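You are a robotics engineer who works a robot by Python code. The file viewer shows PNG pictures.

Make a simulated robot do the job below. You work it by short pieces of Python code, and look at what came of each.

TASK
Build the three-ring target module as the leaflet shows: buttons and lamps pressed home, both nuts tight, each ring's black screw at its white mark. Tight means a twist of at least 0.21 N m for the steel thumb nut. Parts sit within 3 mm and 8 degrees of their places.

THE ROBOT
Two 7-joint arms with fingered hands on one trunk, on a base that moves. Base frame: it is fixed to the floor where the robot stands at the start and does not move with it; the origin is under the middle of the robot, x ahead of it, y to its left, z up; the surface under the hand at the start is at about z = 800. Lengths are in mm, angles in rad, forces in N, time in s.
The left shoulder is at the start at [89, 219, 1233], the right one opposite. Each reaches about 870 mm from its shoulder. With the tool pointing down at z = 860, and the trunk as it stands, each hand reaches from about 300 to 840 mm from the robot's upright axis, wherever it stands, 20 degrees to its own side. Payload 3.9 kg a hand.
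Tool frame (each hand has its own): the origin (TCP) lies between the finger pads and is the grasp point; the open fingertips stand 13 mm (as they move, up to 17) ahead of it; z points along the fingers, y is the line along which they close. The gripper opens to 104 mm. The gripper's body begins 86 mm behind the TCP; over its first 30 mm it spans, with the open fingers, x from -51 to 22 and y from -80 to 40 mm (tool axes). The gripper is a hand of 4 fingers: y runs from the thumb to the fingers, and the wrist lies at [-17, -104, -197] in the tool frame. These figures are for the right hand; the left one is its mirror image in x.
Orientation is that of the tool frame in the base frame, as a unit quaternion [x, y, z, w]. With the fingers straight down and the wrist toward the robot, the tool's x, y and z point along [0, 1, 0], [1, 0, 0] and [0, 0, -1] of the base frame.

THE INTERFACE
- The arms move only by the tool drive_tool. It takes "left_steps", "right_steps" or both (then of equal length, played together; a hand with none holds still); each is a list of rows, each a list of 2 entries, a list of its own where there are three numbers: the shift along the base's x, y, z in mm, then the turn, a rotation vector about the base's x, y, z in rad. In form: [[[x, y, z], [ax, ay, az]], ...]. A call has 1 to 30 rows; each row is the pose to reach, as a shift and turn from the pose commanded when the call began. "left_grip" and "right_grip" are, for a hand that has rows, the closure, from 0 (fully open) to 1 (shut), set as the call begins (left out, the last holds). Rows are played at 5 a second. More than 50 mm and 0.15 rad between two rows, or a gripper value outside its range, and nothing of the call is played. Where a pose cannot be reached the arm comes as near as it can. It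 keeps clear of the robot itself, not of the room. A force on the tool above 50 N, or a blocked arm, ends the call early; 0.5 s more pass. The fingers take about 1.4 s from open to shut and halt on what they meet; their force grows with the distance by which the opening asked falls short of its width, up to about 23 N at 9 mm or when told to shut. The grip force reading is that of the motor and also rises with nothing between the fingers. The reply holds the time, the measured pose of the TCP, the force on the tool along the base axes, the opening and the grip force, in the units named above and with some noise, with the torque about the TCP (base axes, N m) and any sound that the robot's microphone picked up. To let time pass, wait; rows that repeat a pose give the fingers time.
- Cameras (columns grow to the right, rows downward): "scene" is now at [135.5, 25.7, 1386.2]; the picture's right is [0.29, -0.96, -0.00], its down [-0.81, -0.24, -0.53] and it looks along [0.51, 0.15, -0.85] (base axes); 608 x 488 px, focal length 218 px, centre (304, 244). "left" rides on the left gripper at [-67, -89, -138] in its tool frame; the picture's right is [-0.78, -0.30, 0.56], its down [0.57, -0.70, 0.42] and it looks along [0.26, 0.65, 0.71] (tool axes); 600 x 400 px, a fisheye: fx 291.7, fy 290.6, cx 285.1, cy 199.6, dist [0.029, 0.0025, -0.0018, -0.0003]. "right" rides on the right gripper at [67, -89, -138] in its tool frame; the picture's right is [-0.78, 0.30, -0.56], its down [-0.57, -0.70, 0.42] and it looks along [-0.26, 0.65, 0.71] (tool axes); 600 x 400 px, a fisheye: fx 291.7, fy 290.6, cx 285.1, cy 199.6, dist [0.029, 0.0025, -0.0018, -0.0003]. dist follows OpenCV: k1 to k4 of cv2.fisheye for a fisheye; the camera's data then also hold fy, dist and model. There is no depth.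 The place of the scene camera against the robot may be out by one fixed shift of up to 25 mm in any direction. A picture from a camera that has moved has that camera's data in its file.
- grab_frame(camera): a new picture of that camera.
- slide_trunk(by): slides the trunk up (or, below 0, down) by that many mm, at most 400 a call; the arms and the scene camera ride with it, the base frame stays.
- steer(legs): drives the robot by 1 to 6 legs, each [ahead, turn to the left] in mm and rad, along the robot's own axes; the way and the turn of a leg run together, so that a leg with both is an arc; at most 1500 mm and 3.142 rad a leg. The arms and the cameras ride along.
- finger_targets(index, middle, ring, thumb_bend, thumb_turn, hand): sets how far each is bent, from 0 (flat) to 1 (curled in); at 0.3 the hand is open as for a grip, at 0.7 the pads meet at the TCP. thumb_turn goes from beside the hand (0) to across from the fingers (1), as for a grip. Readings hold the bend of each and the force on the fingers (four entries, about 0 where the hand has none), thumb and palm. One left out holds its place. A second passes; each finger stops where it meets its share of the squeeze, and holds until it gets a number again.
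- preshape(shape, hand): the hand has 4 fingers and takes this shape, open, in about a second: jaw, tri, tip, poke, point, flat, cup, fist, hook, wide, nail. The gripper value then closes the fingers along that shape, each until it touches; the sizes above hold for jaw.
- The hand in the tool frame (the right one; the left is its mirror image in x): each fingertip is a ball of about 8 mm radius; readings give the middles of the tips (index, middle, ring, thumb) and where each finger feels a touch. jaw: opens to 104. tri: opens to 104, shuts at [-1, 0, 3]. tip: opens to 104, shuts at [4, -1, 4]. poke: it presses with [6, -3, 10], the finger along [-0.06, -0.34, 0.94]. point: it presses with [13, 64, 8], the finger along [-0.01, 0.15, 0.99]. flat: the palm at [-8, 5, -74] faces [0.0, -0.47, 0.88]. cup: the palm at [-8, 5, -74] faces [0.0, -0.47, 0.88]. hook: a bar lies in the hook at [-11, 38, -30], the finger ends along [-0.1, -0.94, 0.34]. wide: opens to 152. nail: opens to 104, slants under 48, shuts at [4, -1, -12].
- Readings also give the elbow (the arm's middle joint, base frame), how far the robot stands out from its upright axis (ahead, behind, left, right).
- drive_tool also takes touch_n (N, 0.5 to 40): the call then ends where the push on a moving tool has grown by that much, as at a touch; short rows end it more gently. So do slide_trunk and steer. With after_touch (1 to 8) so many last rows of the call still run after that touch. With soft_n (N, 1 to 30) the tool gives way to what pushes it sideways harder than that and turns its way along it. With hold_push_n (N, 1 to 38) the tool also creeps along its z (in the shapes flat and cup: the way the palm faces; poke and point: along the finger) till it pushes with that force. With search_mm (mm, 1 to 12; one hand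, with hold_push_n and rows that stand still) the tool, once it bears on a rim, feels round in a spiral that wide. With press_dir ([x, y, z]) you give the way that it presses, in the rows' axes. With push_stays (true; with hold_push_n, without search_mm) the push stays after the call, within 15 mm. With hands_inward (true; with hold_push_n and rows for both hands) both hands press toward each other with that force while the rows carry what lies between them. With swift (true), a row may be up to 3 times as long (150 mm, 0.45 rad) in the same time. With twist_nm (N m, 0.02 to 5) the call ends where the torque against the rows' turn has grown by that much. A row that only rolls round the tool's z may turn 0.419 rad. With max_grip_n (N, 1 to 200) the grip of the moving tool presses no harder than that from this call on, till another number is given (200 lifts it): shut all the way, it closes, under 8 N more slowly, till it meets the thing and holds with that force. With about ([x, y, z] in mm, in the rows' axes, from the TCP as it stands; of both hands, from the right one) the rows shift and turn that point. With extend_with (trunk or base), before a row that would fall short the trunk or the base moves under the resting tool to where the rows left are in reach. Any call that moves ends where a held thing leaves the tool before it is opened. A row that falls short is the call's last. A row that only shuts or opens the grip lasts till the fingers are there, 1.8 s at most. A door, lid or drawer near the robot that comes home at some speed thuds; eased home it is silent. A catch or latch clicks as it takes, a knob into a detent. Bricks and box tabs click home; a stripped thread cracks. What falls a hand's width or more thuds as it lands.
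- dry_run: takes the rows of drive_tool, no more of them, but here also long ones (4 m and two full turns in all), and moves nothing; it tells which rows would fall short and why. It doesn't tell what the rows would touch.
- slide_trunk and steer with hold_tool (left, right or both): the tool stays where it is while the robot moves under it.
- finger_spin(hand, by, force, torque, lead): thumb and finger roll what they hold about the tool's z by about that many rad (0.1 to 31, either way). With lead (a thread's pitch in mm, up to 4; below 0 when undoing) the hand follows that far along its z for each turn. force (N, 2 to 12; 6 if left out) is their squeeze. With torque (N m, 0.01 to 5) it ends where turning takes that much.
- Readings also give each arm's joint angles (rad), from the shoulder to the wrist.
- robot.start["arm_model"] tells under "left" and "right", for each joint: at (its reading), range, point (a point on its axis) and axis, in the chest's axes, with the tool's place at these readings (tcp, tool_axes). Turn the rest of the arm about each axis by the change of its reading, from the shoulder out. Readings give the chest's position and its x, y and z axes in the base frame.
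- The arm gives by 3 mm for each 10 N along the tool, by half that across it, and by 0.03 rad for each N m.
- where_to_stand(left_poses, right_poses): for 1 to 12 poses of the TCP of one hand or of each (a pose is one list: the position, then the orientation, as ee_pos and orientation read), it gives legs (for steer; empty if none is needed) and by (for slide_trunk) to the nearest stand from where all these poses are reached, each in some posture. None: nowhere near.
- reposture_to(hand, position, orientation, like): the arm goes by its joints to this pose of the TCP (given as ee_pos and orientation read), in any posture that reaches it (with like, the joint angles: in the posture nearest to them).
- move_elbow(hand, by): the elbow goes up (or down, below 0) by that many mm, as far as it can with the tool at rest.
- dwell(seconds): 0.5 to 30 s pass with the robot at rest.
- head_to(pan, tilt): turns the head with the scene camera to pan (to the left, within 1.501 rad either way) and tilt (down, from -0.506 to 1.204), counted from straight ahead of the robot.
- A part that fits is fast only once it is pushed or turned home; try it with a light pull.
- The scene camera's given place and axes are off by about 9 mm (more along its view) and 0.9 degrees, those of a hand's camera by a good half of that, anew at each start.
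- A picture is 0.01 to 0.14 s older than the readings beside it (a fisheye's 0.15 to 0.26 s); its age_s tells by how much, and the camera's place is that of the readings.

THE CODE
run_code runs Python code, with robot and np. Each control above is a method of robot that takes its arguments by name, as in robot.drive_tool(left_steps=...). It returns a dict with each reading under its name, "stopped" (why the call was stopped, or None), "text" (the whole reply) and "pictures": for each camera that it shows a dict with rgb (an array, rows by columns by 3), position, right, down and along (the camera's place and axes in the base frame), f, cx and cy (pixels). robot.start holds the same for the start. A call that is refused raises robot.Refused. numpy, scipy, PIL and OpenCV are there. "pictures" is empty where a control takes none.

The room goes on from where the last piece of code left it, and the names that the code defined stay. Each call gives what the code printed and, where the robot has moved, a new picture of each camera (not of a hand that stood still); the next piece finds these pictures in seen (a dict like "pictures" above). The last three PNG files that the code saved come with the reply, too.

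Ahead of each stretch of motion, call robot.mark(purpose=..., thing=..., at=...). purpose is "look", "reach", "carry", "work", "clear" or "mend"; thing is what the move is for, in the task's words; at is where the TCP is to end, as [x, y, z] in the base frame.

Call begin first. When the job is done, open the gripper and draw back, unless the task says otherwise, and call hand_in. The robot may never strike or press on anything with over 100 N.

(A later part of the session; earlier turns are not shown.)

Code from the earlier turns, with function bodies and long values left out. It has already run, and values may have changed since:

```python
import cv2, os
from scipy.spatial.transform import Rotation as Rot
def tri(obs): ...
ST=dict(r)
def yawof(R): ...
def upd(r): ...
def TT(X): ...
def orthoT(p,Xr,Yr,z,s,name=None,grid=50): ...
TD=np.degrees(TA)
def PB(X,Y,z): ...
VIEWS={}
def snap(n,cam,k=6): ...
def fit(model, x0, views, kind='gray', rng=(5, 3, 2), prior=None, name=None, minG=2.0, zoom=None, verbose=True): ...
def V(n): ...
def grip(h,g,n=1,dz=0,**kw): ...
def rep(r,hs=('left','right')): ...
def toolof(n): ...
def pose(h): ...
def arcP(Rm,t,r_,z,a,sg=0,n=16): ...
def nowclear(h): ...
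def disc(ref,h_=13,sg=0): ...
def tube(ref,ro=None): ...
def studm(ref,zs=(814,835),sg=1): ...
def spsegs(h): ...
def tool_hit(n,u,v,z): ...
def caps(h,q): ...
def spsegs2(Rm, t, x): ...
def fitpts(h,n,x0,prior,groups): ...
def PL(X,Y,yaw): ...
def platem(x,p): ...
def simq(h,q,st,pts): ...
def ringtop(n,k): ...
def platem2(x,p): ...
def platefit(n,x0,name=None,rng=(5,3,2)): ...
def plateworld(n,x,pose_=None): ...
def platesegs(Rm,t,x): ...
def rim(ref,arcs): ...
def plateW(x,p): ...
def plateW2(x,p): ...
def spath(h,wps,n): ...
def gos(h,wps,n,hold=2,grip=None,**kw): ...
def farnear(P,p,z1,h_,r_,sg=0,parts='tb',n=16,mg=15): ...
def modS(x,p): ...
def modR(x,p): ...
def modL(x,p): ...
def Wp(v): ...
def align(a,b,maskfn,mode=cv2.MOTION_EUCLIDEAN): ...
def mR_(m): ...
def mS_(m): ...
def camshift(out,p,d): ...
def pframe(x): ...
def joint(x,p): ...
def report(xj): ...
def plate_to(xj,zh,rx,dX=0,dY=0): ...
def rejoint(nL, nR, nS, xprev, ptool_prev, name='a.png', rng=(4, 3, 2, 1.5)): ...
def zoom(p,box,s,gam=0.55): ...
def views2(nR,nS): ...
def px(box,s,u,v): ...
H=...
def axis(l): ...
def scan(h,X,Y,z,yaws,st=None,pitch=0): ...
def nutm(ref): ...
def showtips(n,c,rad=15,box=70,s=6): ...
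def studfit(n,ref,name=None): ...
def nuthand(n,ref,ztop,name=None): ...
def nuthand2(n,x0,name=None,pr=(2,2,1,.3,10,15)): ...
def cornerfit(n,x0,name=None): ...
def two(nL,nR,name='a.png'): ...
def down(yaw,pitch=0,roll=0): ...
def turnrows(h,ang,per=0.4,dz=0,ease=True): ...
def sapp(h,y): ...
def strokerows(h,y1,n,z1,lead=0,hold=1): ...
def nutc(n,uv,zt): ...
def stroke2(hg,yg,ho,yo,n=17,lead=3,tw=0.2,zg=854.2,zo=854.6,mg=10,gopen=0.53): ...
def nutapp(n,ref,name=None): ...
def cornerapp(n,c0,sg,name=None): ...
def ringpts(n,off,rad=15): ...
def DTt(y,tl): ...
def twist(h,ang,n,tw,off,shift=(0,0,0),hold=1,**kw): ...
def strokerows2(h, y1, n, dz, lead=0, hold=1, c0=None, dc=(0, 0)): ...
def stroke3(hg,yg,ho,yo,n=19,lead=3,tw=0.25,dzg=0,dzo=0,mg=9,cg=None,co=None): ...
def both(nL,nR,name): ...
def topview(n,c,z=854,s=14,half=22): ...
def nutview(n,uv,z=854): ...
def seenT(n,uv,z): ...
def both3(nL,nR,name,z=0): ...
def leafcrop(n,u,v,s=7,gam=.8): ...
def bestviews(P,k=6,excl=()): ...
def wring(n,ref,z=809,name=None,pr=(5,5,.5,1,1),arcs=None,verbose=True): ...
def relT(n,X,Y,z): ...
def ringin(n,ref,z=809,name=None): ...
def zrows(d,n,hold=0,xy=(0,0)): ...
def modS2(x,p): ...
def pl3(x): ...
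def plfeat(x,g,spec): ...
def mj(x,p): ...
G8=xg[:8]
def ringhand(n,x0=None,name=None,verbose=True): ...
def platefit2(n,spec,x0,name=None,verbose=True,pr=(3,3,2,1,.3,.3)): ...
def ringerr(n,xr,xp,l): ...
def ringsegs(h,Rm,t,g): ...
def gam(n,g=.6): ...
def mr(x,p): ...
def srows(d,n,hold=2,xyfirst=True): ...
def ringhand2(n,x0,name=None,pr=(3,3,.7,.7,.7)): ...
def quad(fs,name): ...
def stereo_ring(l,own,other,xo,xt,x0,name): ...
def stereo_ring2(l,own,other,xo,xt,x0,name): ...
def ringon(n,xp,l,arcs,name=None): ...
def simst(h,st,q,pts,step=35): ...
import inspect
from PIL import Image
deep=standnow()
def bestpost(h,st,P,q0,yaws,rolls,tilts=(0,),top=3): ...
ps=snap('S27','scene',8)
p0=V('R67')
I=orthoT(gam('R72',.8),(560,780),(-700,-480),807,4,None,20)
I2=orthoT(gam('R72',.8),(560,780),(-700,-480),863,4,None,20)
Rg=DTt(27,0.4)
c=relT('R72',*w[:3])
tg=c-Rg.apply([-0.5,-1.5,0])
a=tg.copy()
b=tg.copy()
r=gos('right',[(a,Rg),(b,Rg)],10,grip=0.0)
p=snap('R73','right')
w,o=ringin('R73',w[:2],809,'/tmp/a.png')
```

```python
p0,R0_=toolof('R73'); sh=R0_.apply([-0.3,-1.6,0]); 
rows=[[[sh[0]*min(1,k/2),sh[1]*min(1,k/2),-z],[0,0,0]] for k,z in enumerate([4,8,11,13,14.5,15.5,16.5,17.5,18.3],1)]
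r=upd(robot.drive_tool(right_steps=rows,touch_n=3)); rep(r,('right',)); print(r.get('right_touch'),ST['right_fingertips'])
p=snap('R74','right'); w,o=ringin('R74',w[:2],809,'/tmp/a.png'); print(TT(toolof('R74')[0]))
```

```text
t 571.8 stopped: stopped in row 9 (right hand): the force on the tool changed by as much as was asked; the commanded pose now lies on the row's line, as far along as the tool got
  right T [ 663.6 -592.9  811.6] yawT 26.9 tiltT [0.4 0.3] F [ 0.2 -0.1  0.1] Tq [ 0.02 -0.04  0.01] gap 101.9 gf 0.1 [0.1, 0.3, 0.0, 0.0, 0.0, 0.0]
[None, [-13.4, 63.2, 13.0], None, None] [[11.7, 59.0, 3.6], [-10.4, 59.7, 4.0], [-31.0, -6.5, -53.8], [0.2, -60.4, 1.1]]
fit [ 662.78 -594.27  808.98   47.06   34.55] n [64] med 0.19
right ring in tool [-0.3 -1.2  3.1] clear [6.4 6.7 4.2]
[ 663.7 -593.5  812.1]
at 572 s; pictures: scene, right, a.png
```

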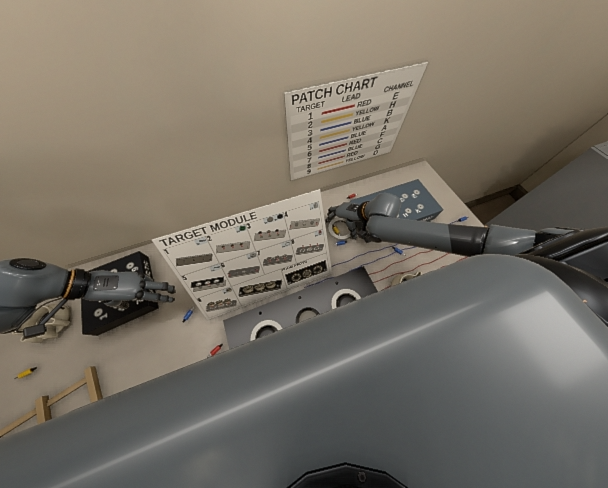

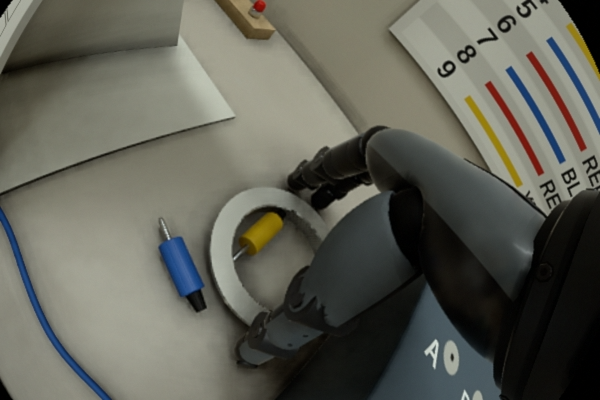

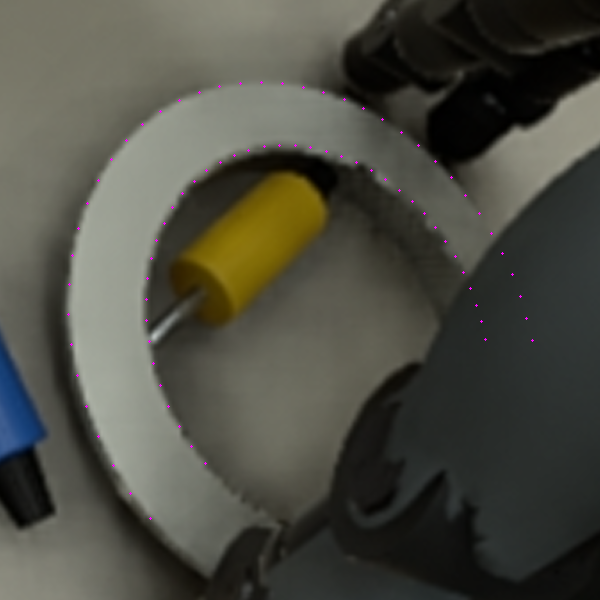

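```python
r=upd(robot.drive_tool(right_steps=[[[0,0,-1.6],[0,0,0]]]*5,right_grip=1.0,max_grip_n=6)); rep(r,('right',)); print(r.get('right_touch'),ST['right_fingertips'],r.get('right_mean force'))
p=snap('R75','right'); w,o=ringin('R75',w[:2],809,'/tmp/a.png'); print(TT(toolof('R75')[0]))
```

```text
t 573.3 stopped: None
  right T [ 663.4 -592.5  811.5] yawT 27.0 tiltT [0.5 0.3] F [-0.1 -0.1  4. ] Tq [ 0.02 -0.17 -0.02] gap 89.4 gf 6.5 [2.7, 5.7, 0.1, 0.0, 5.2, 0.0]
[[9.8, 45.7, 1.1], [-10.6, 51.5, 9.0], None, [1.7, -47.1, 1.0]] [[12.1, 53.2, 3.9], [-10.6, 51.6, 3.6], [-30.1, -7.1, -56.8], [-0.2, -52.7, 3.3]] [-0.26, 0.57, 3.33]
fit [ 664.86 -593.83  809.05   48.03   35.51] n [70] med 0.21
right ring in tool [-1.3  0.7  3. ] clear [-0.8 -3.3 -1.5]
[ 663.6 -593.   812. ]
at 573 s; pictures: scene, right, a.png
```

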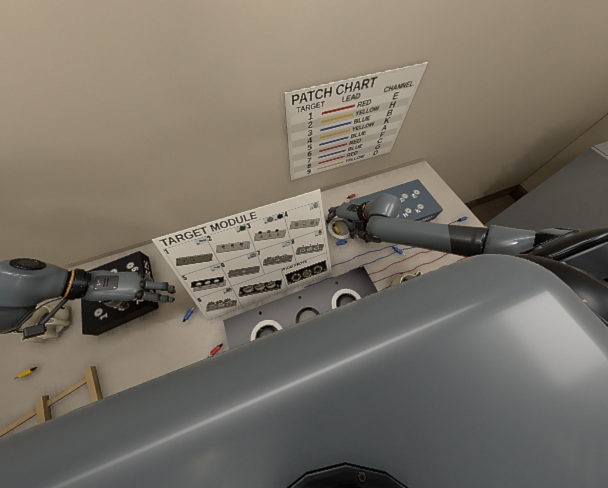

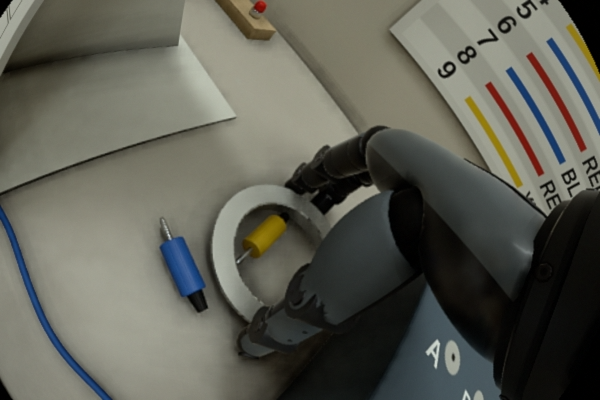

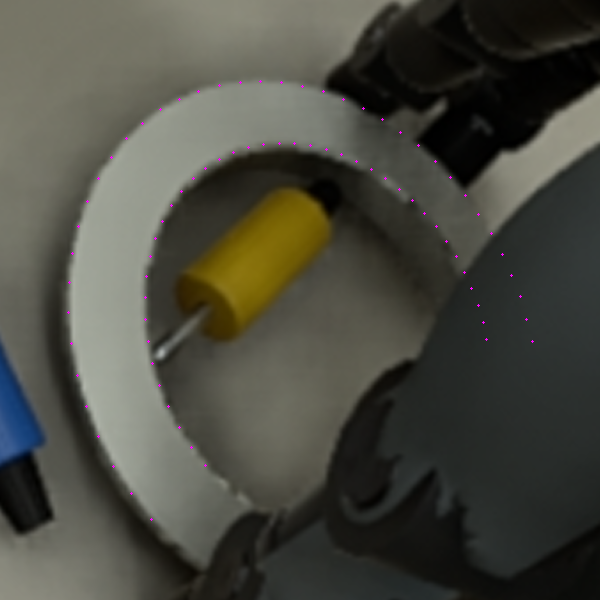

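```python
r=upd(robot.drive_tool(right_steps=srows((0,0,24),5,2))); rep(r,('right',)); print(r.get('right_touch'),ST['right_fingertips'],r.get('right_mean force'))
p=snap('R76','right',4); z0=toolof('R76')[0][2]; w2,o=ringin('R76',w[:2],z0-3,'/tmp/a.png'); print(TT(toolof('R76')[0]))
Image.fromarray(np.hstack([zoom(V(n),(195,160,375,380),3,.7) for n in ('R70','R75','R76')])).save('/tmp/b.png')
```

```text
t 574.8 stopped: None
  right T [ 663.  -593.4  833.8] yawT 26.9 tiltT [0.3 0.2] F [ 0.   0.1 -0.6] Tq [-0.01 -0.03  0.  ] gap 89.3 gf 5.4 [2.7, 3.3, 0.0, 0.0, 5.9, 0.1]
[[10.1, 45.9, 1.1], [-9.8, 45.3, 3.0], None, [0.1, -47.9, 1.3]] [[12.4, 51.6, 4.1], [-11.3, 51.2, 3.7], [-29.7, -4.2, -65.5], [0.4, -53.6, 2.6]] [0.01, 0.07, -0.15]
fit [ 664.21 -594.99  830.47   48.12   34.92] n [68] med 0.31
right ring in tool [-1.3 -0.4  3. ] clear [-1.3 -2.5 -1.7]
[ 663.9 -593.7  833.4]
at 575 s; pictures: scene, right, a.png, b.png
```

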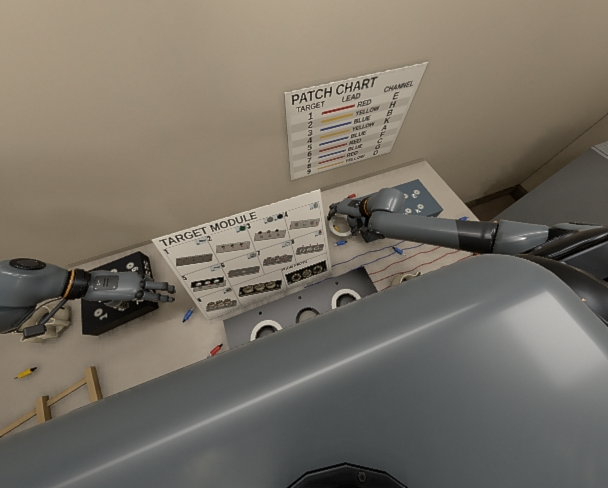

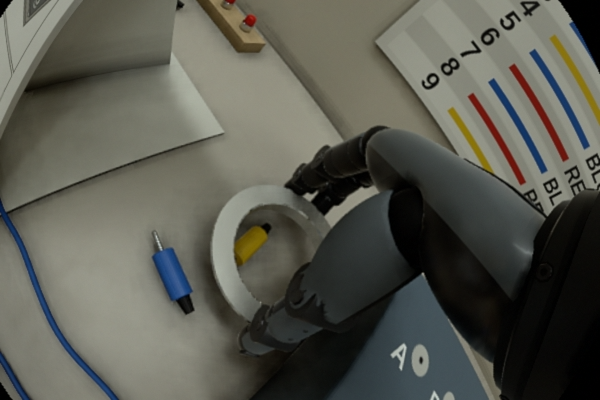

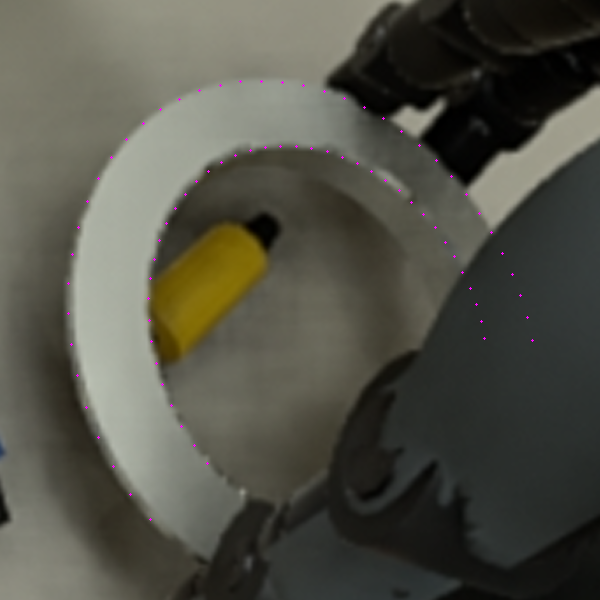

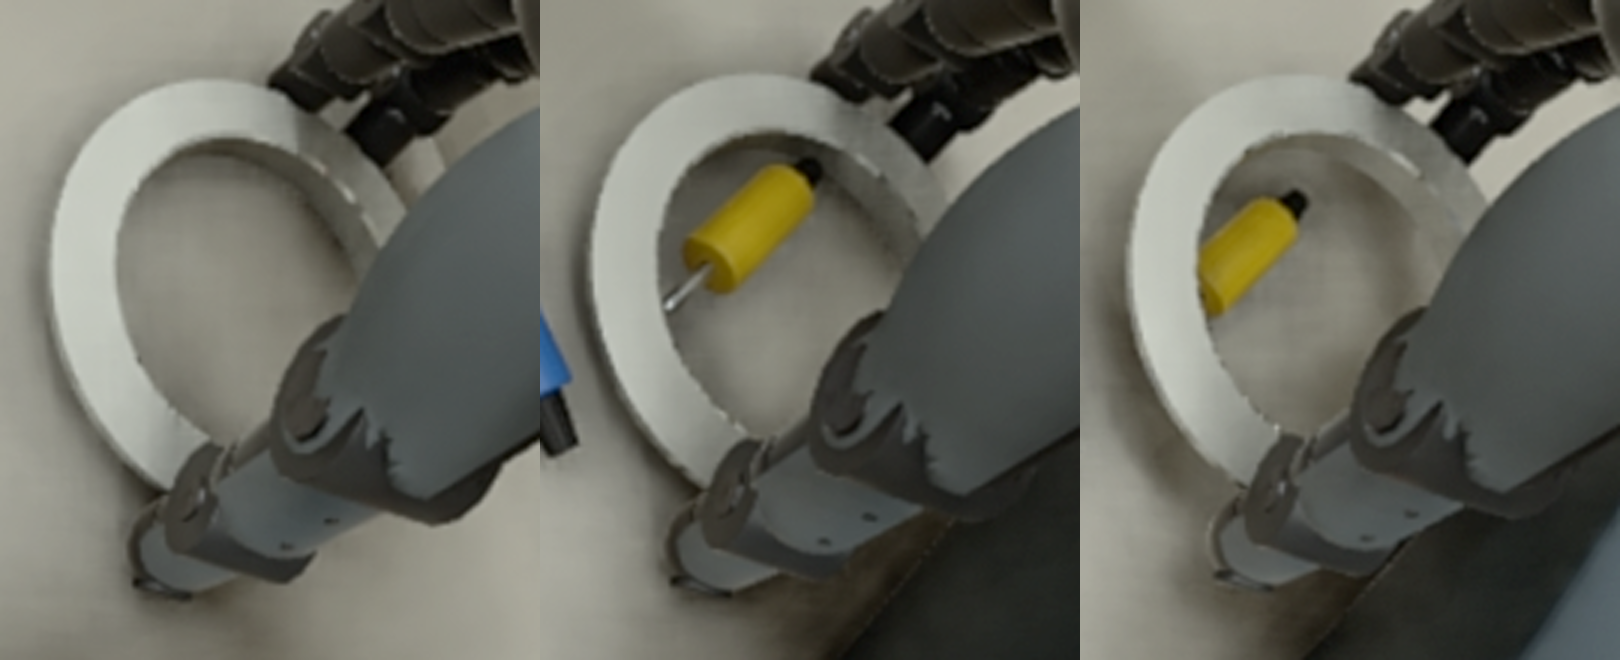

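```python
robot.mark(purpose='carry',thing='third white ring',at=PB(394,-360,854).tolist())
wps=[(PB(650,-595,880),DTt(30,.4)),(PB(560,-603,890),DTt(52,.4)),(PB(470,-560,883),DTt(78,.4)),(PB(442,-465,876),DTt(86,.4)),(PB(395,-360,868),DTt(86,.4))]
q=simst('right',deep,np.array(ST['right_joint angles']),[(TT(pose('right')[0]),pose('right')[1])]+[(TT(a),b) for a,b in wps])
r=gos('right',wps,26); nowclear('right'); print(r.get('right_touch'))
p=snap('R77','right'); pl=snap('L73','left')
Image.fromarray(zoom(p,(0,0,600,400),2,.7)).save('/tmp/a.png')
```

```text
[ 650. -595.  880.] True [-0.01  1.3  -0.74  2.03  0.65 -0.45  0.41] elbow [ 286. -798. 1237.] worst (35, 'thumb/B1') end [('thumb/B1', 35), ('ringf/B1', 44)]
  [ 560. -603.  890.] True [ 0.19  1.68 -1.11  2.22  1.12 -0.14 -0.17] elbow [ 297. -814. 1343.] worst (30, 'thumb/B1') end [('thumb/B1', 38), ('mid/B1', 50)]
  [ 470. -560.  883.] True [ 0.37  1.72 -1.33  2.37  1.65 -0.26 -1.02] elbow [ 305. -813. 1358.] worst (46, 'mid/L') end [('ringf/L', 63), ('mid/L', 65)]
  [ 442. -465.  876.] True [ 0.26  1.49 -1.36  2.44  0.86 -0.38 -0.44] elbow [ 312. -809. 1290.] worst (58, 'ringf/L') end [('ringf/L', 70), ('mid/L', 76)]
  [ 395. -360.  868.] True [ 0.05  1.12 -1.34  2.41  0.35 -0.67 -0.15] elbow [ 284. -772. 1183.] worst (81, 'ringf/L') end [('ringf/L', 106), ('mid/L', 112)]
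t 580.5 stopped: None
  right T [ 396.9 -360.1  868. ] yawT 86.0 tiltT [0.1 0.6] F [-0.6  0.2  0.1] Tq [-0.02  0.03  0.03] gap 91.8 gf 6.1 [2.6, 3.0, 0.1, 0.1, 5.3, 0.0]
right [-0.014, 1.091, -1.278, 2.403, 0.387, -0.689, -0.213] elbow [ 272.4 -769.8 1182.2] [('ringf/L', 104), ('mid/L', 111), ('thumb/L', 122)]
[[10.3, 46.5, 2.5], [-10.0, 44.5, 2.5], None, [0.8, -46.7, 2.4]]
at 581 s; pictures: scene, right, a.png
```

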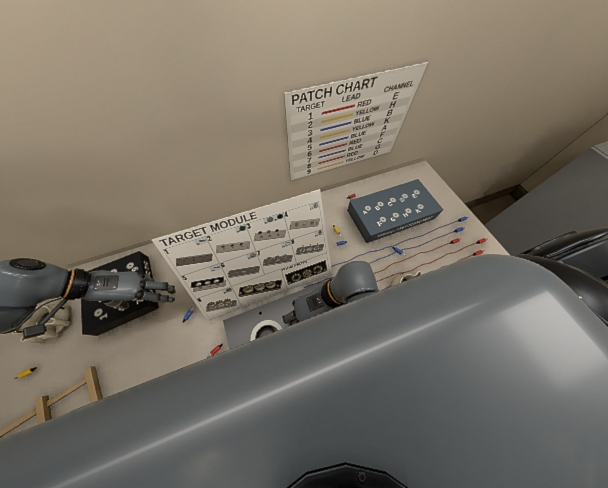

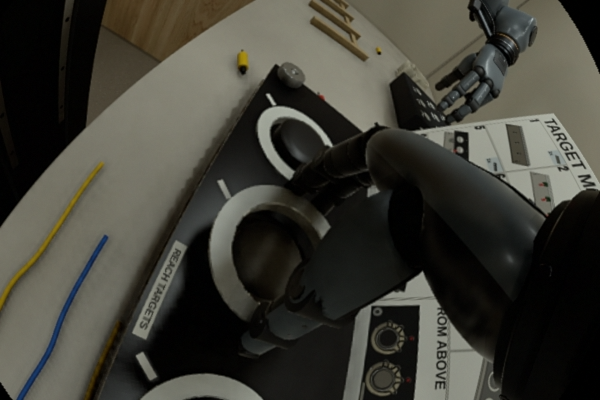

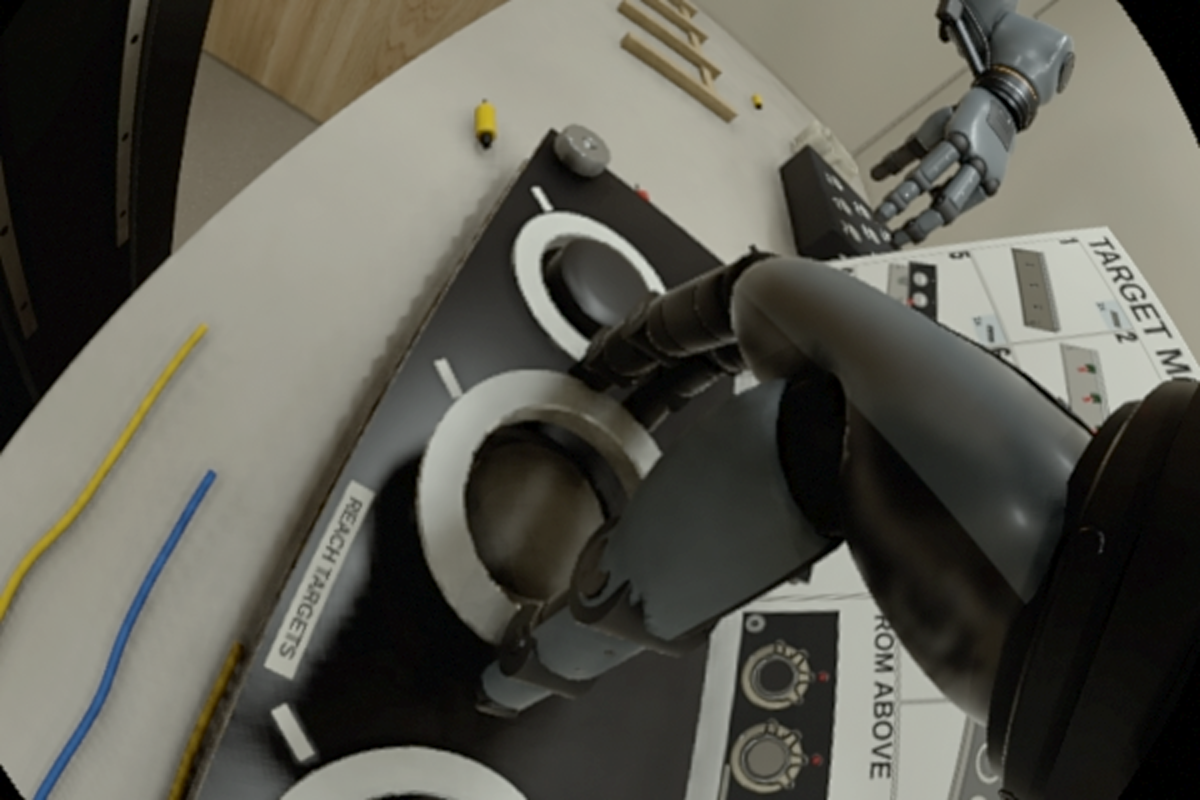

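```python
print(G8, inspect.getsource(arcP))
def platefit3(n,spec,rings,x0,name=None,pr=(3,3,2,1,.3,.3),g=.6,rng=(5,3,2,1.5)):
    def m(x,p):
        Rm,t=pl3(x); out=plfeat(x,G8,spec)
        for l,a,b in rings:
            c=t+Rm.apply([0,l,3.2])
            if a: out.append(arcP(Rm,c,47,0,a,-1,max(8,int((a[1]-a[0])/8))))
            if b: out.append(arcP(Rm,c,33.9,0,b,1,max(8,int((b[1]-b[0])/8))))
        return out
    return fit(m,x0,[gam(n,g)],'gray',prior=list(pr),rng=rng,minG=2,name=name)
xp=platefit3('R77',[('m',0,-.3),('m',125,-.3),('m',-125),('f',150,-130)],[(125,(20,120),(30,220)),(-125,(60,120),None)],[397,-360,838,1,0,0],'/tmp/a.png')
xr=ringhand2('R77',[-0.5,-1,1,0,0],'/tmp/b.png')
print(TT(ringerr('R77',xr,xp,0)))
```

```text
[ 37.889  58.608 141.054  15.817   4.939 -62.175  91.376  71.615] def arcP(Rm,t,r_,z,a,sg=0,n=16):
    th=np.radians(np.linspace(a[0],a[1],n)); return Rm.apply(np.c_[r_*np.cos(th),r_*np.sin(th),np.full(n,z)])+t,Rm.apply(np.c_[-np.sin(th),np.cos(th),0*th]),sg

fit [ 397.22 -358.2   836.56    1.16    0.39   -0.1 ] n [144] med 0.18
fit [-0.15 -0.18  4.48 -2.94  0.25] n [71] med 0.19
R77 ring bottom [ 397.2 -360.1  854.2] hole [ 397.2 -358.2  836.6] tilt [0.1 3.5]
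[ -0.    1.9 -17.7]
at 581 s; pictures: a.png, b.png
```

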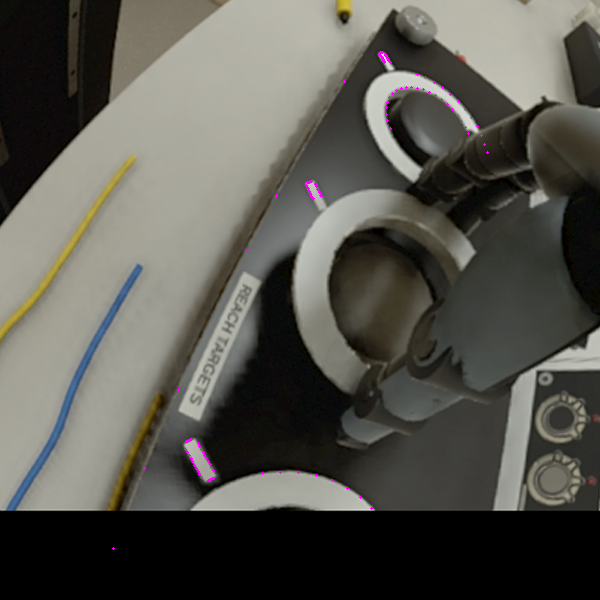

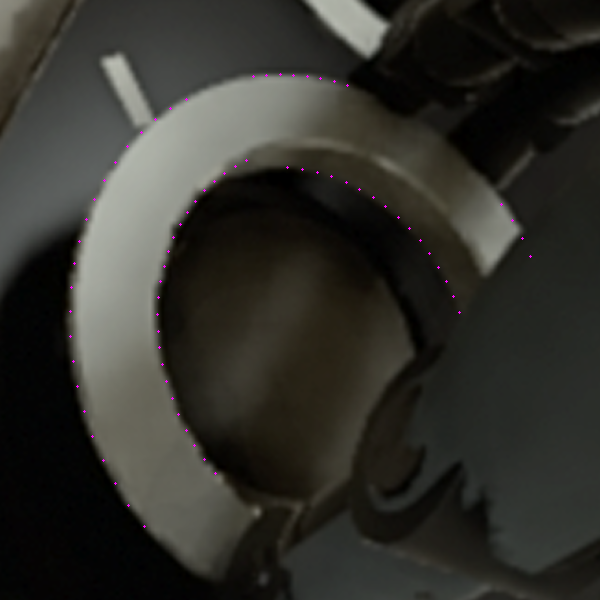

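```python
for n in ['R%d'%i for i in range(54,65)]:
    if n in VIEWS: p0,R0_=toolof(n); print(n,TT(p0),round(yawof(R0_)-TD,1))
Image.fromarray(zoom(V('L73'),(250,0,370,70),10,.8)).save('/tmp/c.png')
```

```text
R54 [ 358.4 -569.1  853.7] 116.0
R55 [ 359.  -569.3  853.7] 116.0
R56 [ 359.6 -569.4  852.9] 101.4
R57 [ 359.9 -570.   854.3] 86.7
R58 [ 357.5 -568.6  889.9] 86.1
R59 [ 404.2 -859.9  862.2] 20.0
R60 [ 404.3 -860.7  822.3] 19.9
R61 [ 395.2 -485.6  878.6] 25.0
R62 [ 398.  -484.3  852.7] 25.0
R63 [ 397.9 -484.4  853.1] 25.0
R64 [ 429.8 -559.2  903.2] 59.9
at 581 s; pictures: c.png
```

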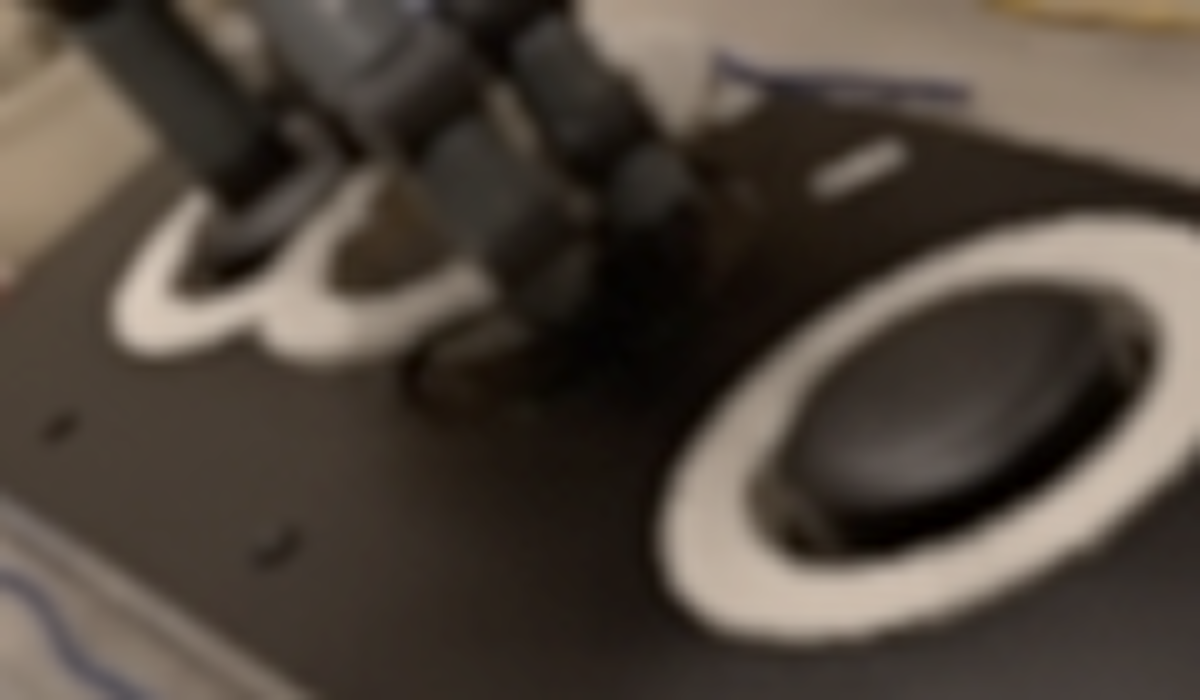

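```python
def ringhand3(n,x0,name=None,pr=(3,3,3,.7,.7),full=True):
    h=VIEWS[n]['cam']; p0,R0_=toolof(n); ro,ri=47.2,33.8
    def m(x,p):
        Rm=R0_*Rot.from_rotvec(np.radians([x[3],x[4],0])); t=p0+R0_.apply(x[:3])
        return [arcP(Rm,t,ro,0.5,(-68,25),1,22),arcP(Rm,t,ro,0,(42,66),1,8),arcP(Rm,t,ri,0,(-70,30),-1,24),arcP(Rm,t,ro,0,(114,128),1,4)]
    return fit(m,x0,[gam(n,.8)],'gray',prior=list(pr),rng=(4,3,2),minG=3,name=name)
for n in ('R61','R62','R77'):
    print(n); a=ringhand2(n,[-0.5,-1,3,0,0],pr=(3,3,3,2,2)); b=ringhand3(n,[-0.5,-1,3,0,0],pr=(3,3,3,2,2)); b=ringhand3(n,[-0.5,-1,3,0,0],pr=(3,3,3,.05,.05))
Image.fromarray(np.hstack([zoom(V(n),(195,160,375,380),3,.6) for n in ('R61','R62','R77')])).save('/tmp/b.png')
```

```text
R61
fit [ 0.23 -0.62  3.37  1.35 -2.83] n [69] med 0.16
fit [ 0.44 -1.03  2.32  1.18 -3.37] n [55] med 0.18
fit [ 0.02  0.36  6.33  0.01 -0.  ] n [52] med 0.29
R62
fit [-0.29  1.34  7.05  0.76 -0.75] n [70] med 0.23
fit [ 0.06  0.41  4.14  0.58 -3.57] n [56] med 0.24
fit [-0.44  2.74  9.25  0.   -0.  ] n [55] med 0.35
R77
fit [-0.2  -0.08  4.71 -3.06  0.38] n [71] med 0.15
fit [ 0.03 -0.59  3.59 -3.17 -0.04] n [55] med 0.11
fit [ 1.08 -3.38 -0.99 -0.02 -0.01] n [56] med 0.38
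at 581 s; pictures: b.png
```

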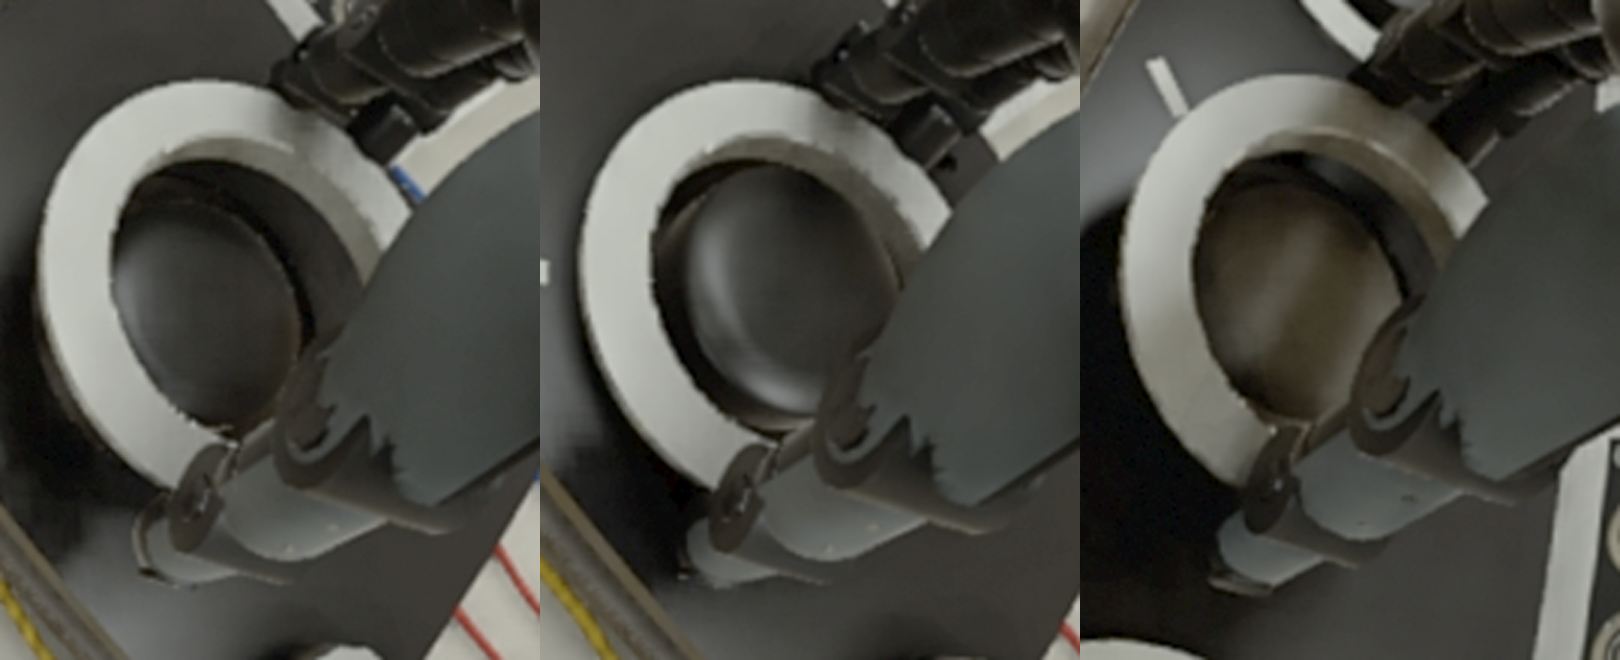

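```python
xr=np.array([0,-0.5,3,0,0]); e=TT(ringerr('R77',xr,xp,0)); print(e)
r=upd(robot.drive_tool(right_steps=srows((e[0],e[1],-14.6),5,2))); rep(r,('right',)); print(r.get('right_touch'),r.get('right_mean force'))
p=snap('R78','right')
xp=platefit3('R78',[('m',0,-.3),('m',125,-.3),('m',-125),('f',150,-110)],[(125,(20,120),(30,220))],xp,'/tmp/a.png')
xr2=ringhand3('R78',[0,-.5,3,-2,0],'/tmp/b.png',pr=(3,3,3,2,2))
print(TT(ringerr('R78',xr,xp,0)),TT(ringerr('R78',xr2,xp,0)))
```

```text
R77 ring bottom [ 397.1 -360.9  855.7] hole [ 397.2 -358.2  836.6] tilt [0.1 0.6]
[  0.2   2.7 -19.1]
t 582.1 stopped: None
  right T [ 396.7 -356.9  854.2] yawT 86.0 tiltT [0.1 0.6] F [-1.2  0.2  0.2] Tq [ 0.06 -0.02 -0.02] gap 88.1 gf 5.7 [2.6, 2.9, 0.0, 0.0, 5.5, 0.1]
[[10.3, 46.7, 0.5], [-9.9, 44.2, 2.7], None, [0.3, -46.6, 0.9]] [0.04, 0.21, -0.19]
fit [ 397.24 -357.74  838.03    1.1     0.31   -0.19] n [140] med 0.19
fit [-0.23  0.22  4.59 -3.67 -0.35] n [54] med 0.17
R78 ring bottom [ 396.9 -357.4  842.2] hole [ 397.2 -357.7  838. ] tilt [0.2 0.6]
R78 ring bottom [ 397.3 -356.1  840.7] hole [ 397.2 -357.7  838. ] tilt [0.8 4.2]
[ 0.3 -0.3 -4.2] [-0.1 -1.6 -2.6]
at 582 s; pictures: scene, right, a.png, b.png
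```

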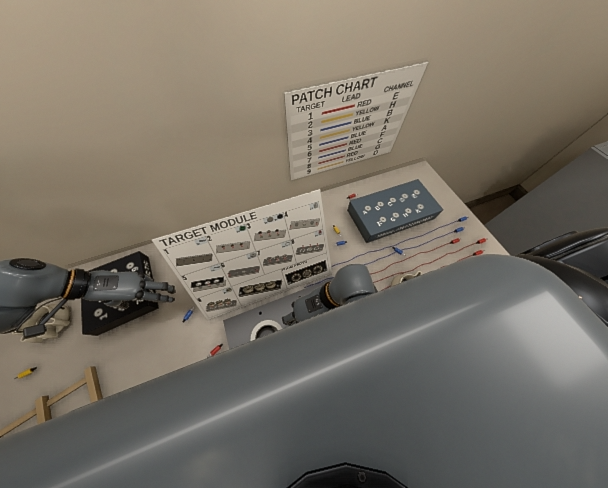

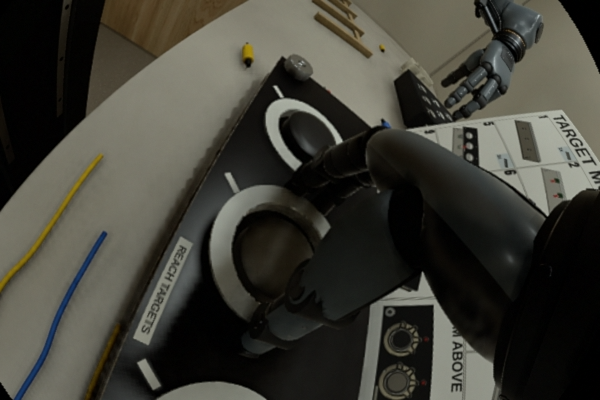

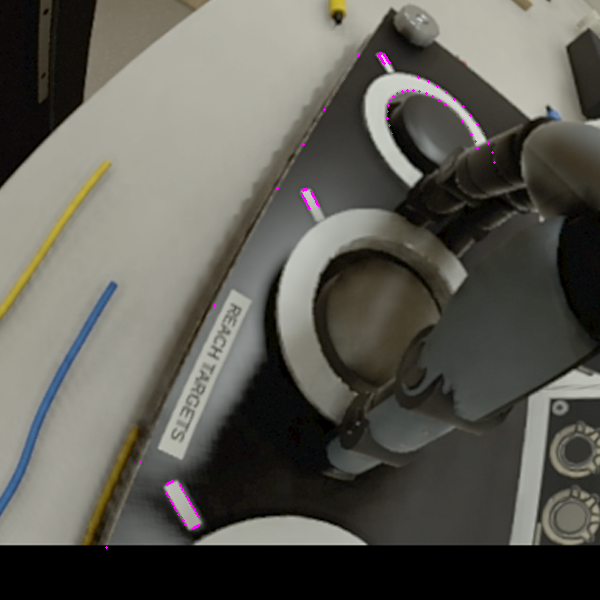

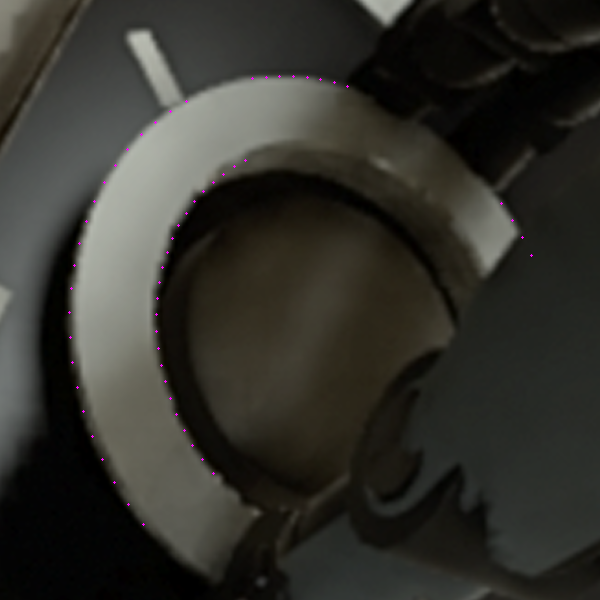

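```python
r=upd(robot.drive_tool(right_steps=srows((0.1,-0.6,-1.4),2,0))); rep(r,('right',))
r=grip('right',0.0,n=2)
p=snap('R79','right')
xp=platefit3('R79',[('m',0,-.3),('m',125,-.3),('m',-125),('f',150,-110)],[(125,(20,120),(30,220))],xp,'/tmp/a.png')
print(ringon('R79',xp,0,((50,240),(120,235)),'/tmp/b.png'))
Image.fromarray(zoom(snap('L74','left'),(250,0,370,70),10,.8)).save('/tmp/c.png')
```

```text
t 583.7 stopped: None
  right T [ 396.7 -357.1  853.4] yawT 86.0 tiltT [0.2 0.2] F [-3.2 -2.7 15.6] Tq [-0.14  0.15  0.01] gap 77.0 gf 5.9 [0.0, 0.1, 0.0, 0.0, 0.0, 0.0]
t 586.0 stopped: None
  right T [ 396.5 -356.3  853.9] yawT 85.8 tiltT [0.2 0.6] F [-0.2  0.6  0.2] Tq [0.   0.   0.01] gap 102.9 gf 0.1 [0.0, 0.0, 0.0, 0.0, 0.1, 0.1]
  tips [[10.9, 59.0, 2.0], [-11.6, 60.1, 3.9], [-30.0, -7.1, -54.6], [-1.1, -60.2, 0.5]]
fit [ 397.25 -356.67  839.87    1.05    0.41   -0.84] n [142] med 0.2
fit [ 0.52  2.74 -2.34  2.3  -0.7 ] n [55] med 0.2
[ 0.516  2.742 -2.342  2.3   -0.699]
at 586 s; pictures: scene, right, a.png, b.png, c.png
```

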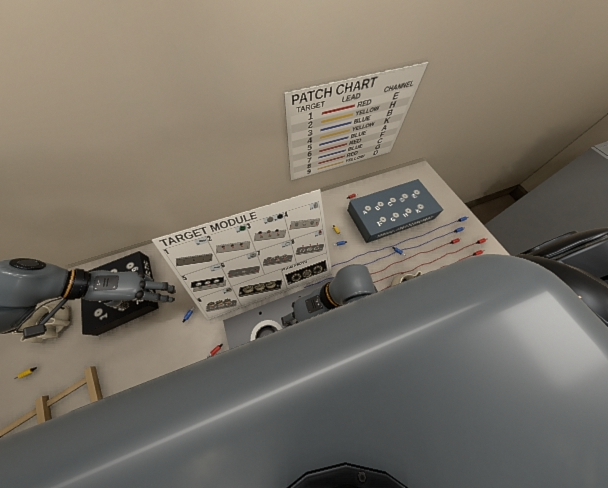

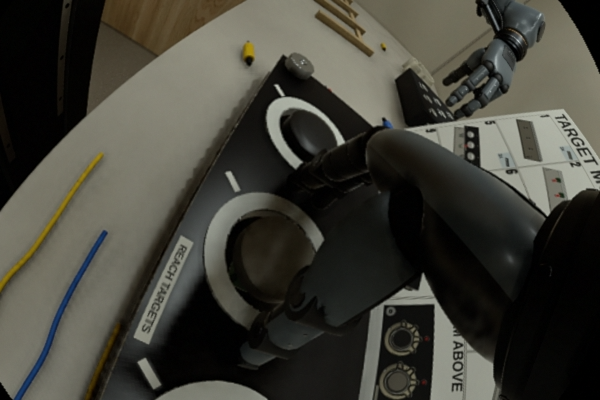

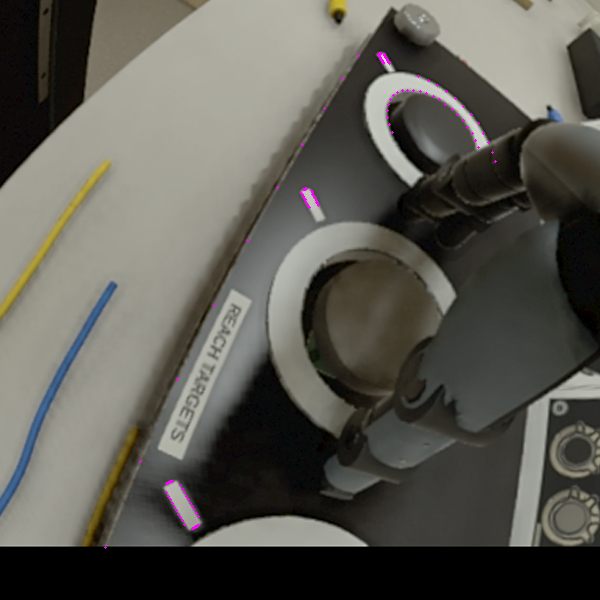

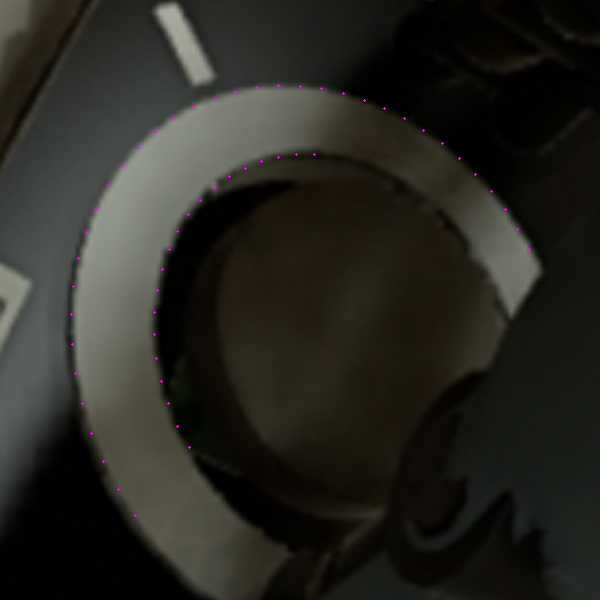

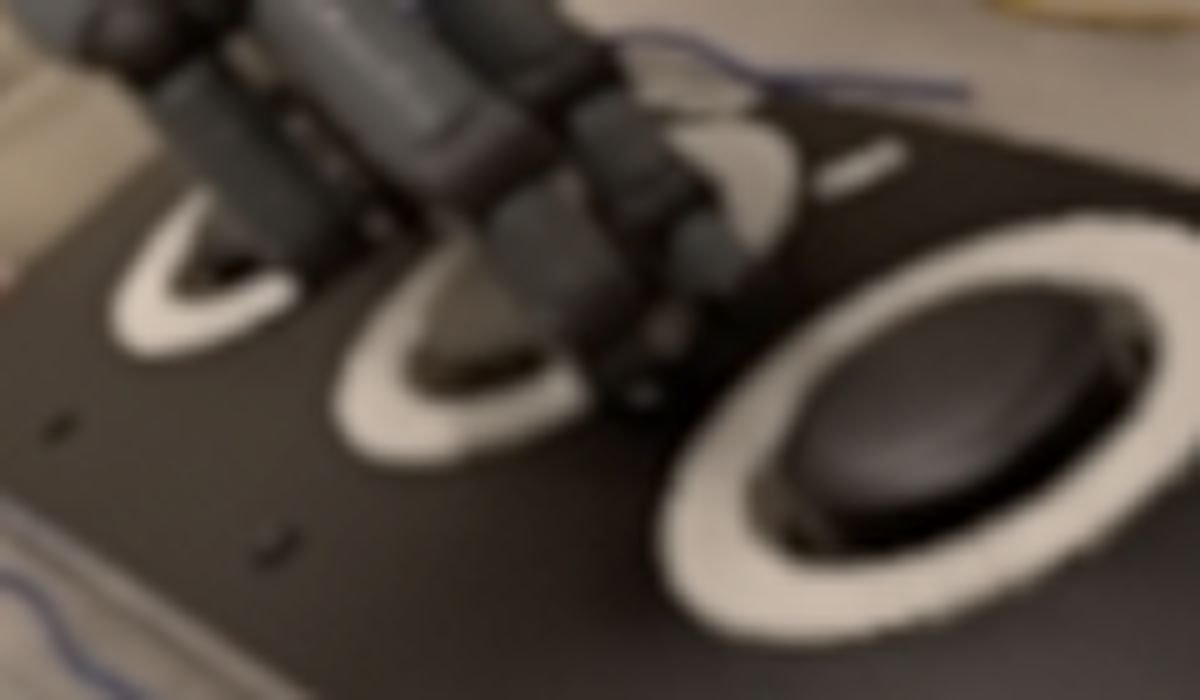

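```python
xt=platefit3('L74',[('m',0),('m',125),('b',150,-100)],[(125,(0,350),(0,60)),(-125,(-30,80),None)],[395,-359,838,1,0,0],'/tmp/a.png',pr=(4,4,1,1,.2,.2),rng=(3,2,1.5))
xo=platefit3('R79',[('m',0),('m',125,-.3),('m',-125),('f',150,-110)],[(125,(20,120),(30,220))],[397.2,-357.7,838,1.1,0.3,-0.2],pr=(3,3,.7,1,.1,.1))
def m(x,p):
    n=p['name']; Rm,t=pl3(xo if n[0]=='R' else xt); c=t+Rm.apply([x[0],x[1],x[2]]); Rr_=Rm*Rot.from_rotvec(np.radians([x[3],x[4],0]))
    if n[0]=='R': return [arcP(Rr_,c,47,0,(50,240),-1,36),arcP(Rr_,c,33.9,0,(120,235),1,20)]
    return [arcP(Rr_,c,47,0,(-40,70),-1,24),arcP(Rr_,c,47,0,(150,200),-1,10)]
print(fit(m,[0,0,3.2,0,0],[gam('R79',1),gam('L74',1)],'gray',prior=[3,3,3,1.5,1.5],rng=(3,2,1.5),minG=3,name='/tmp/b.png'))
```

```text
fit [ 395.62 -354.    840.97    0.52    0.25   -0.11] n [113] med 0.17
fit [ 397.23 -356.66  839.93    1.05    0.38   -0.87] n [152] med 0.19
fit [0.05 0.96 0.3  1.31 0.31] n [55, 33] med 0.2
[0.055 0.961 0.3   1.313 0.308]
at 586 s; pictures: a.png, b.png
```

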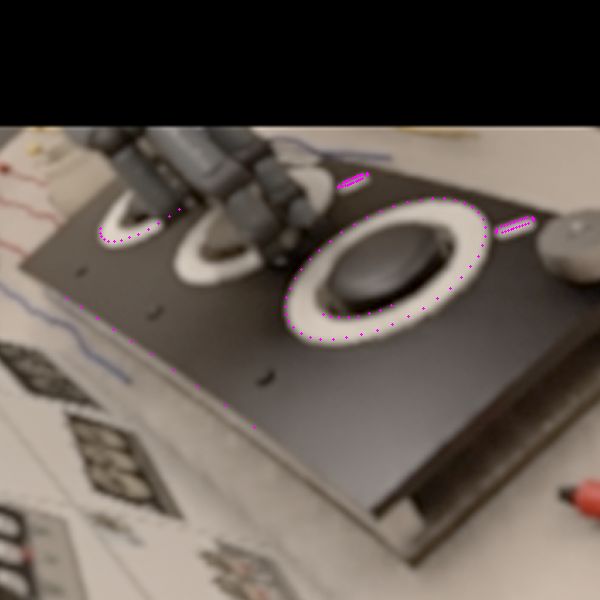

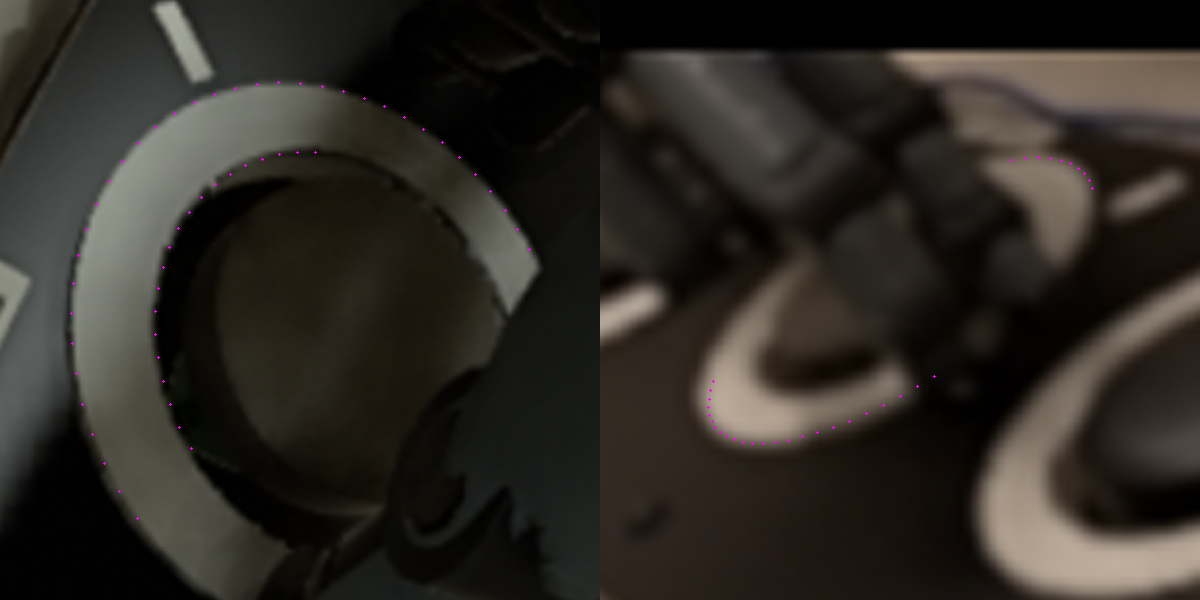

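```python
def redblobs(n,box):
    p=V(n); im=p['rgb'].astype(float); m=(im[...,0]-np.maximum(im[...,1],im[...,2])); M=np.zeros(m.shape,np.uint8); M[box[1]:box[3],box[0]:box[2]]=(m>35)[box[1]:box[3],box[0]:box[2]]
    k,lab,stt,cen=cv2.connectedComponentsWithStats(M); out=[]
    for i in range(1,k):
        if stt[i,4]>12: out.append(cen[i])
    return sorted(out,key=lambda c:c[1])
B={'R66':redblobs('R66',(305,60,350,120)),'R67':redblobs('R67',(195,0,250,80)),'R72':redblobs('R72',(280,45,320,110)),'R68':redblobs('R68',(210,0,260,60)),'R69':redblobs('R69',(215,0,270,50)),'R76':redblobs('R76',(220,8,270,50))}
print(B)
for i in range(3):
    obs=[(V(n),*B[n][i]) for n in ('R66','R67','R72')]
    if i==2: obs+=[(V(n),*B[n][-1]) for n in ('R68','R69','R76')]
    X,res=tri(obs); print(TT(X),res)
p=V('R67'); z=lambda a,b:(175+a/9,b/9)
print('block bottom',H(p,z(290,865),800),H(p,z(553,893),800),H(p,z(103,178),800))
for zz in (812,814,816): print(zz,'top',H(p,z(340,775),zz),H(p,z(612,815),zz),H(p,z(148,97),zz))
```

```text
{'R66': [array([321.915,  72.383]), array([328.846,  89.231]), array([336.31 , 108.328])], 'R67': [array([211.245,  14.324]), array([219.039,  35.575]), array([228.52 ,  61.454])], 'R72': [array([291.762,  55.778]), array([298.563,  74.028]), array([305.976,  95.241])], 'R68': [array([228.384,   7.725]), array([239.339,  32.475])], 'R69': [array([234.566,   2.783]), array([246.427,  24.725])], 'R76': [array([250.065,  19.685])]}
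[ 810.7 -268.4  822.6] [array([-0.4,  0.4]), array([ 0.2, -0.7]), array([0.2, 0. ])]
[ 811.7 -313.9  822.4] [array([-0.4,  0.5]), array([ 0.2, -0.9]), array([ 0.2, -0. ])]
[ 807.6 -365.3  825.4] [array([-0.1,  1. ]), array([-1.1, -0.9]), array([0. , 0.1]), array([ 1.4, -0.1]), array([-0.1,  0.5]), array([-0.3, -1. ])]
block bottom [ 789.1 -396.6  800. ] [ 824.  -395.4  800. ] [ 787.7 -259.3  800. ]
812 top [ 790.5 -393.8  812. ] [ 826.1 -393.2  812. ] [ 790.2 -254.4  812. ]
814 top [ 789.1 -396.   814. ] [ 824.3 -395.4  814. ] [ 788.8 -258.2  814. ]
816 top [ 787.6 -398.2  816. ] [ 822.4 -397.6  816. ] [ 787.3 -261.9  816. ]
at 586 s; pictures: none, as the robot has not moved
```

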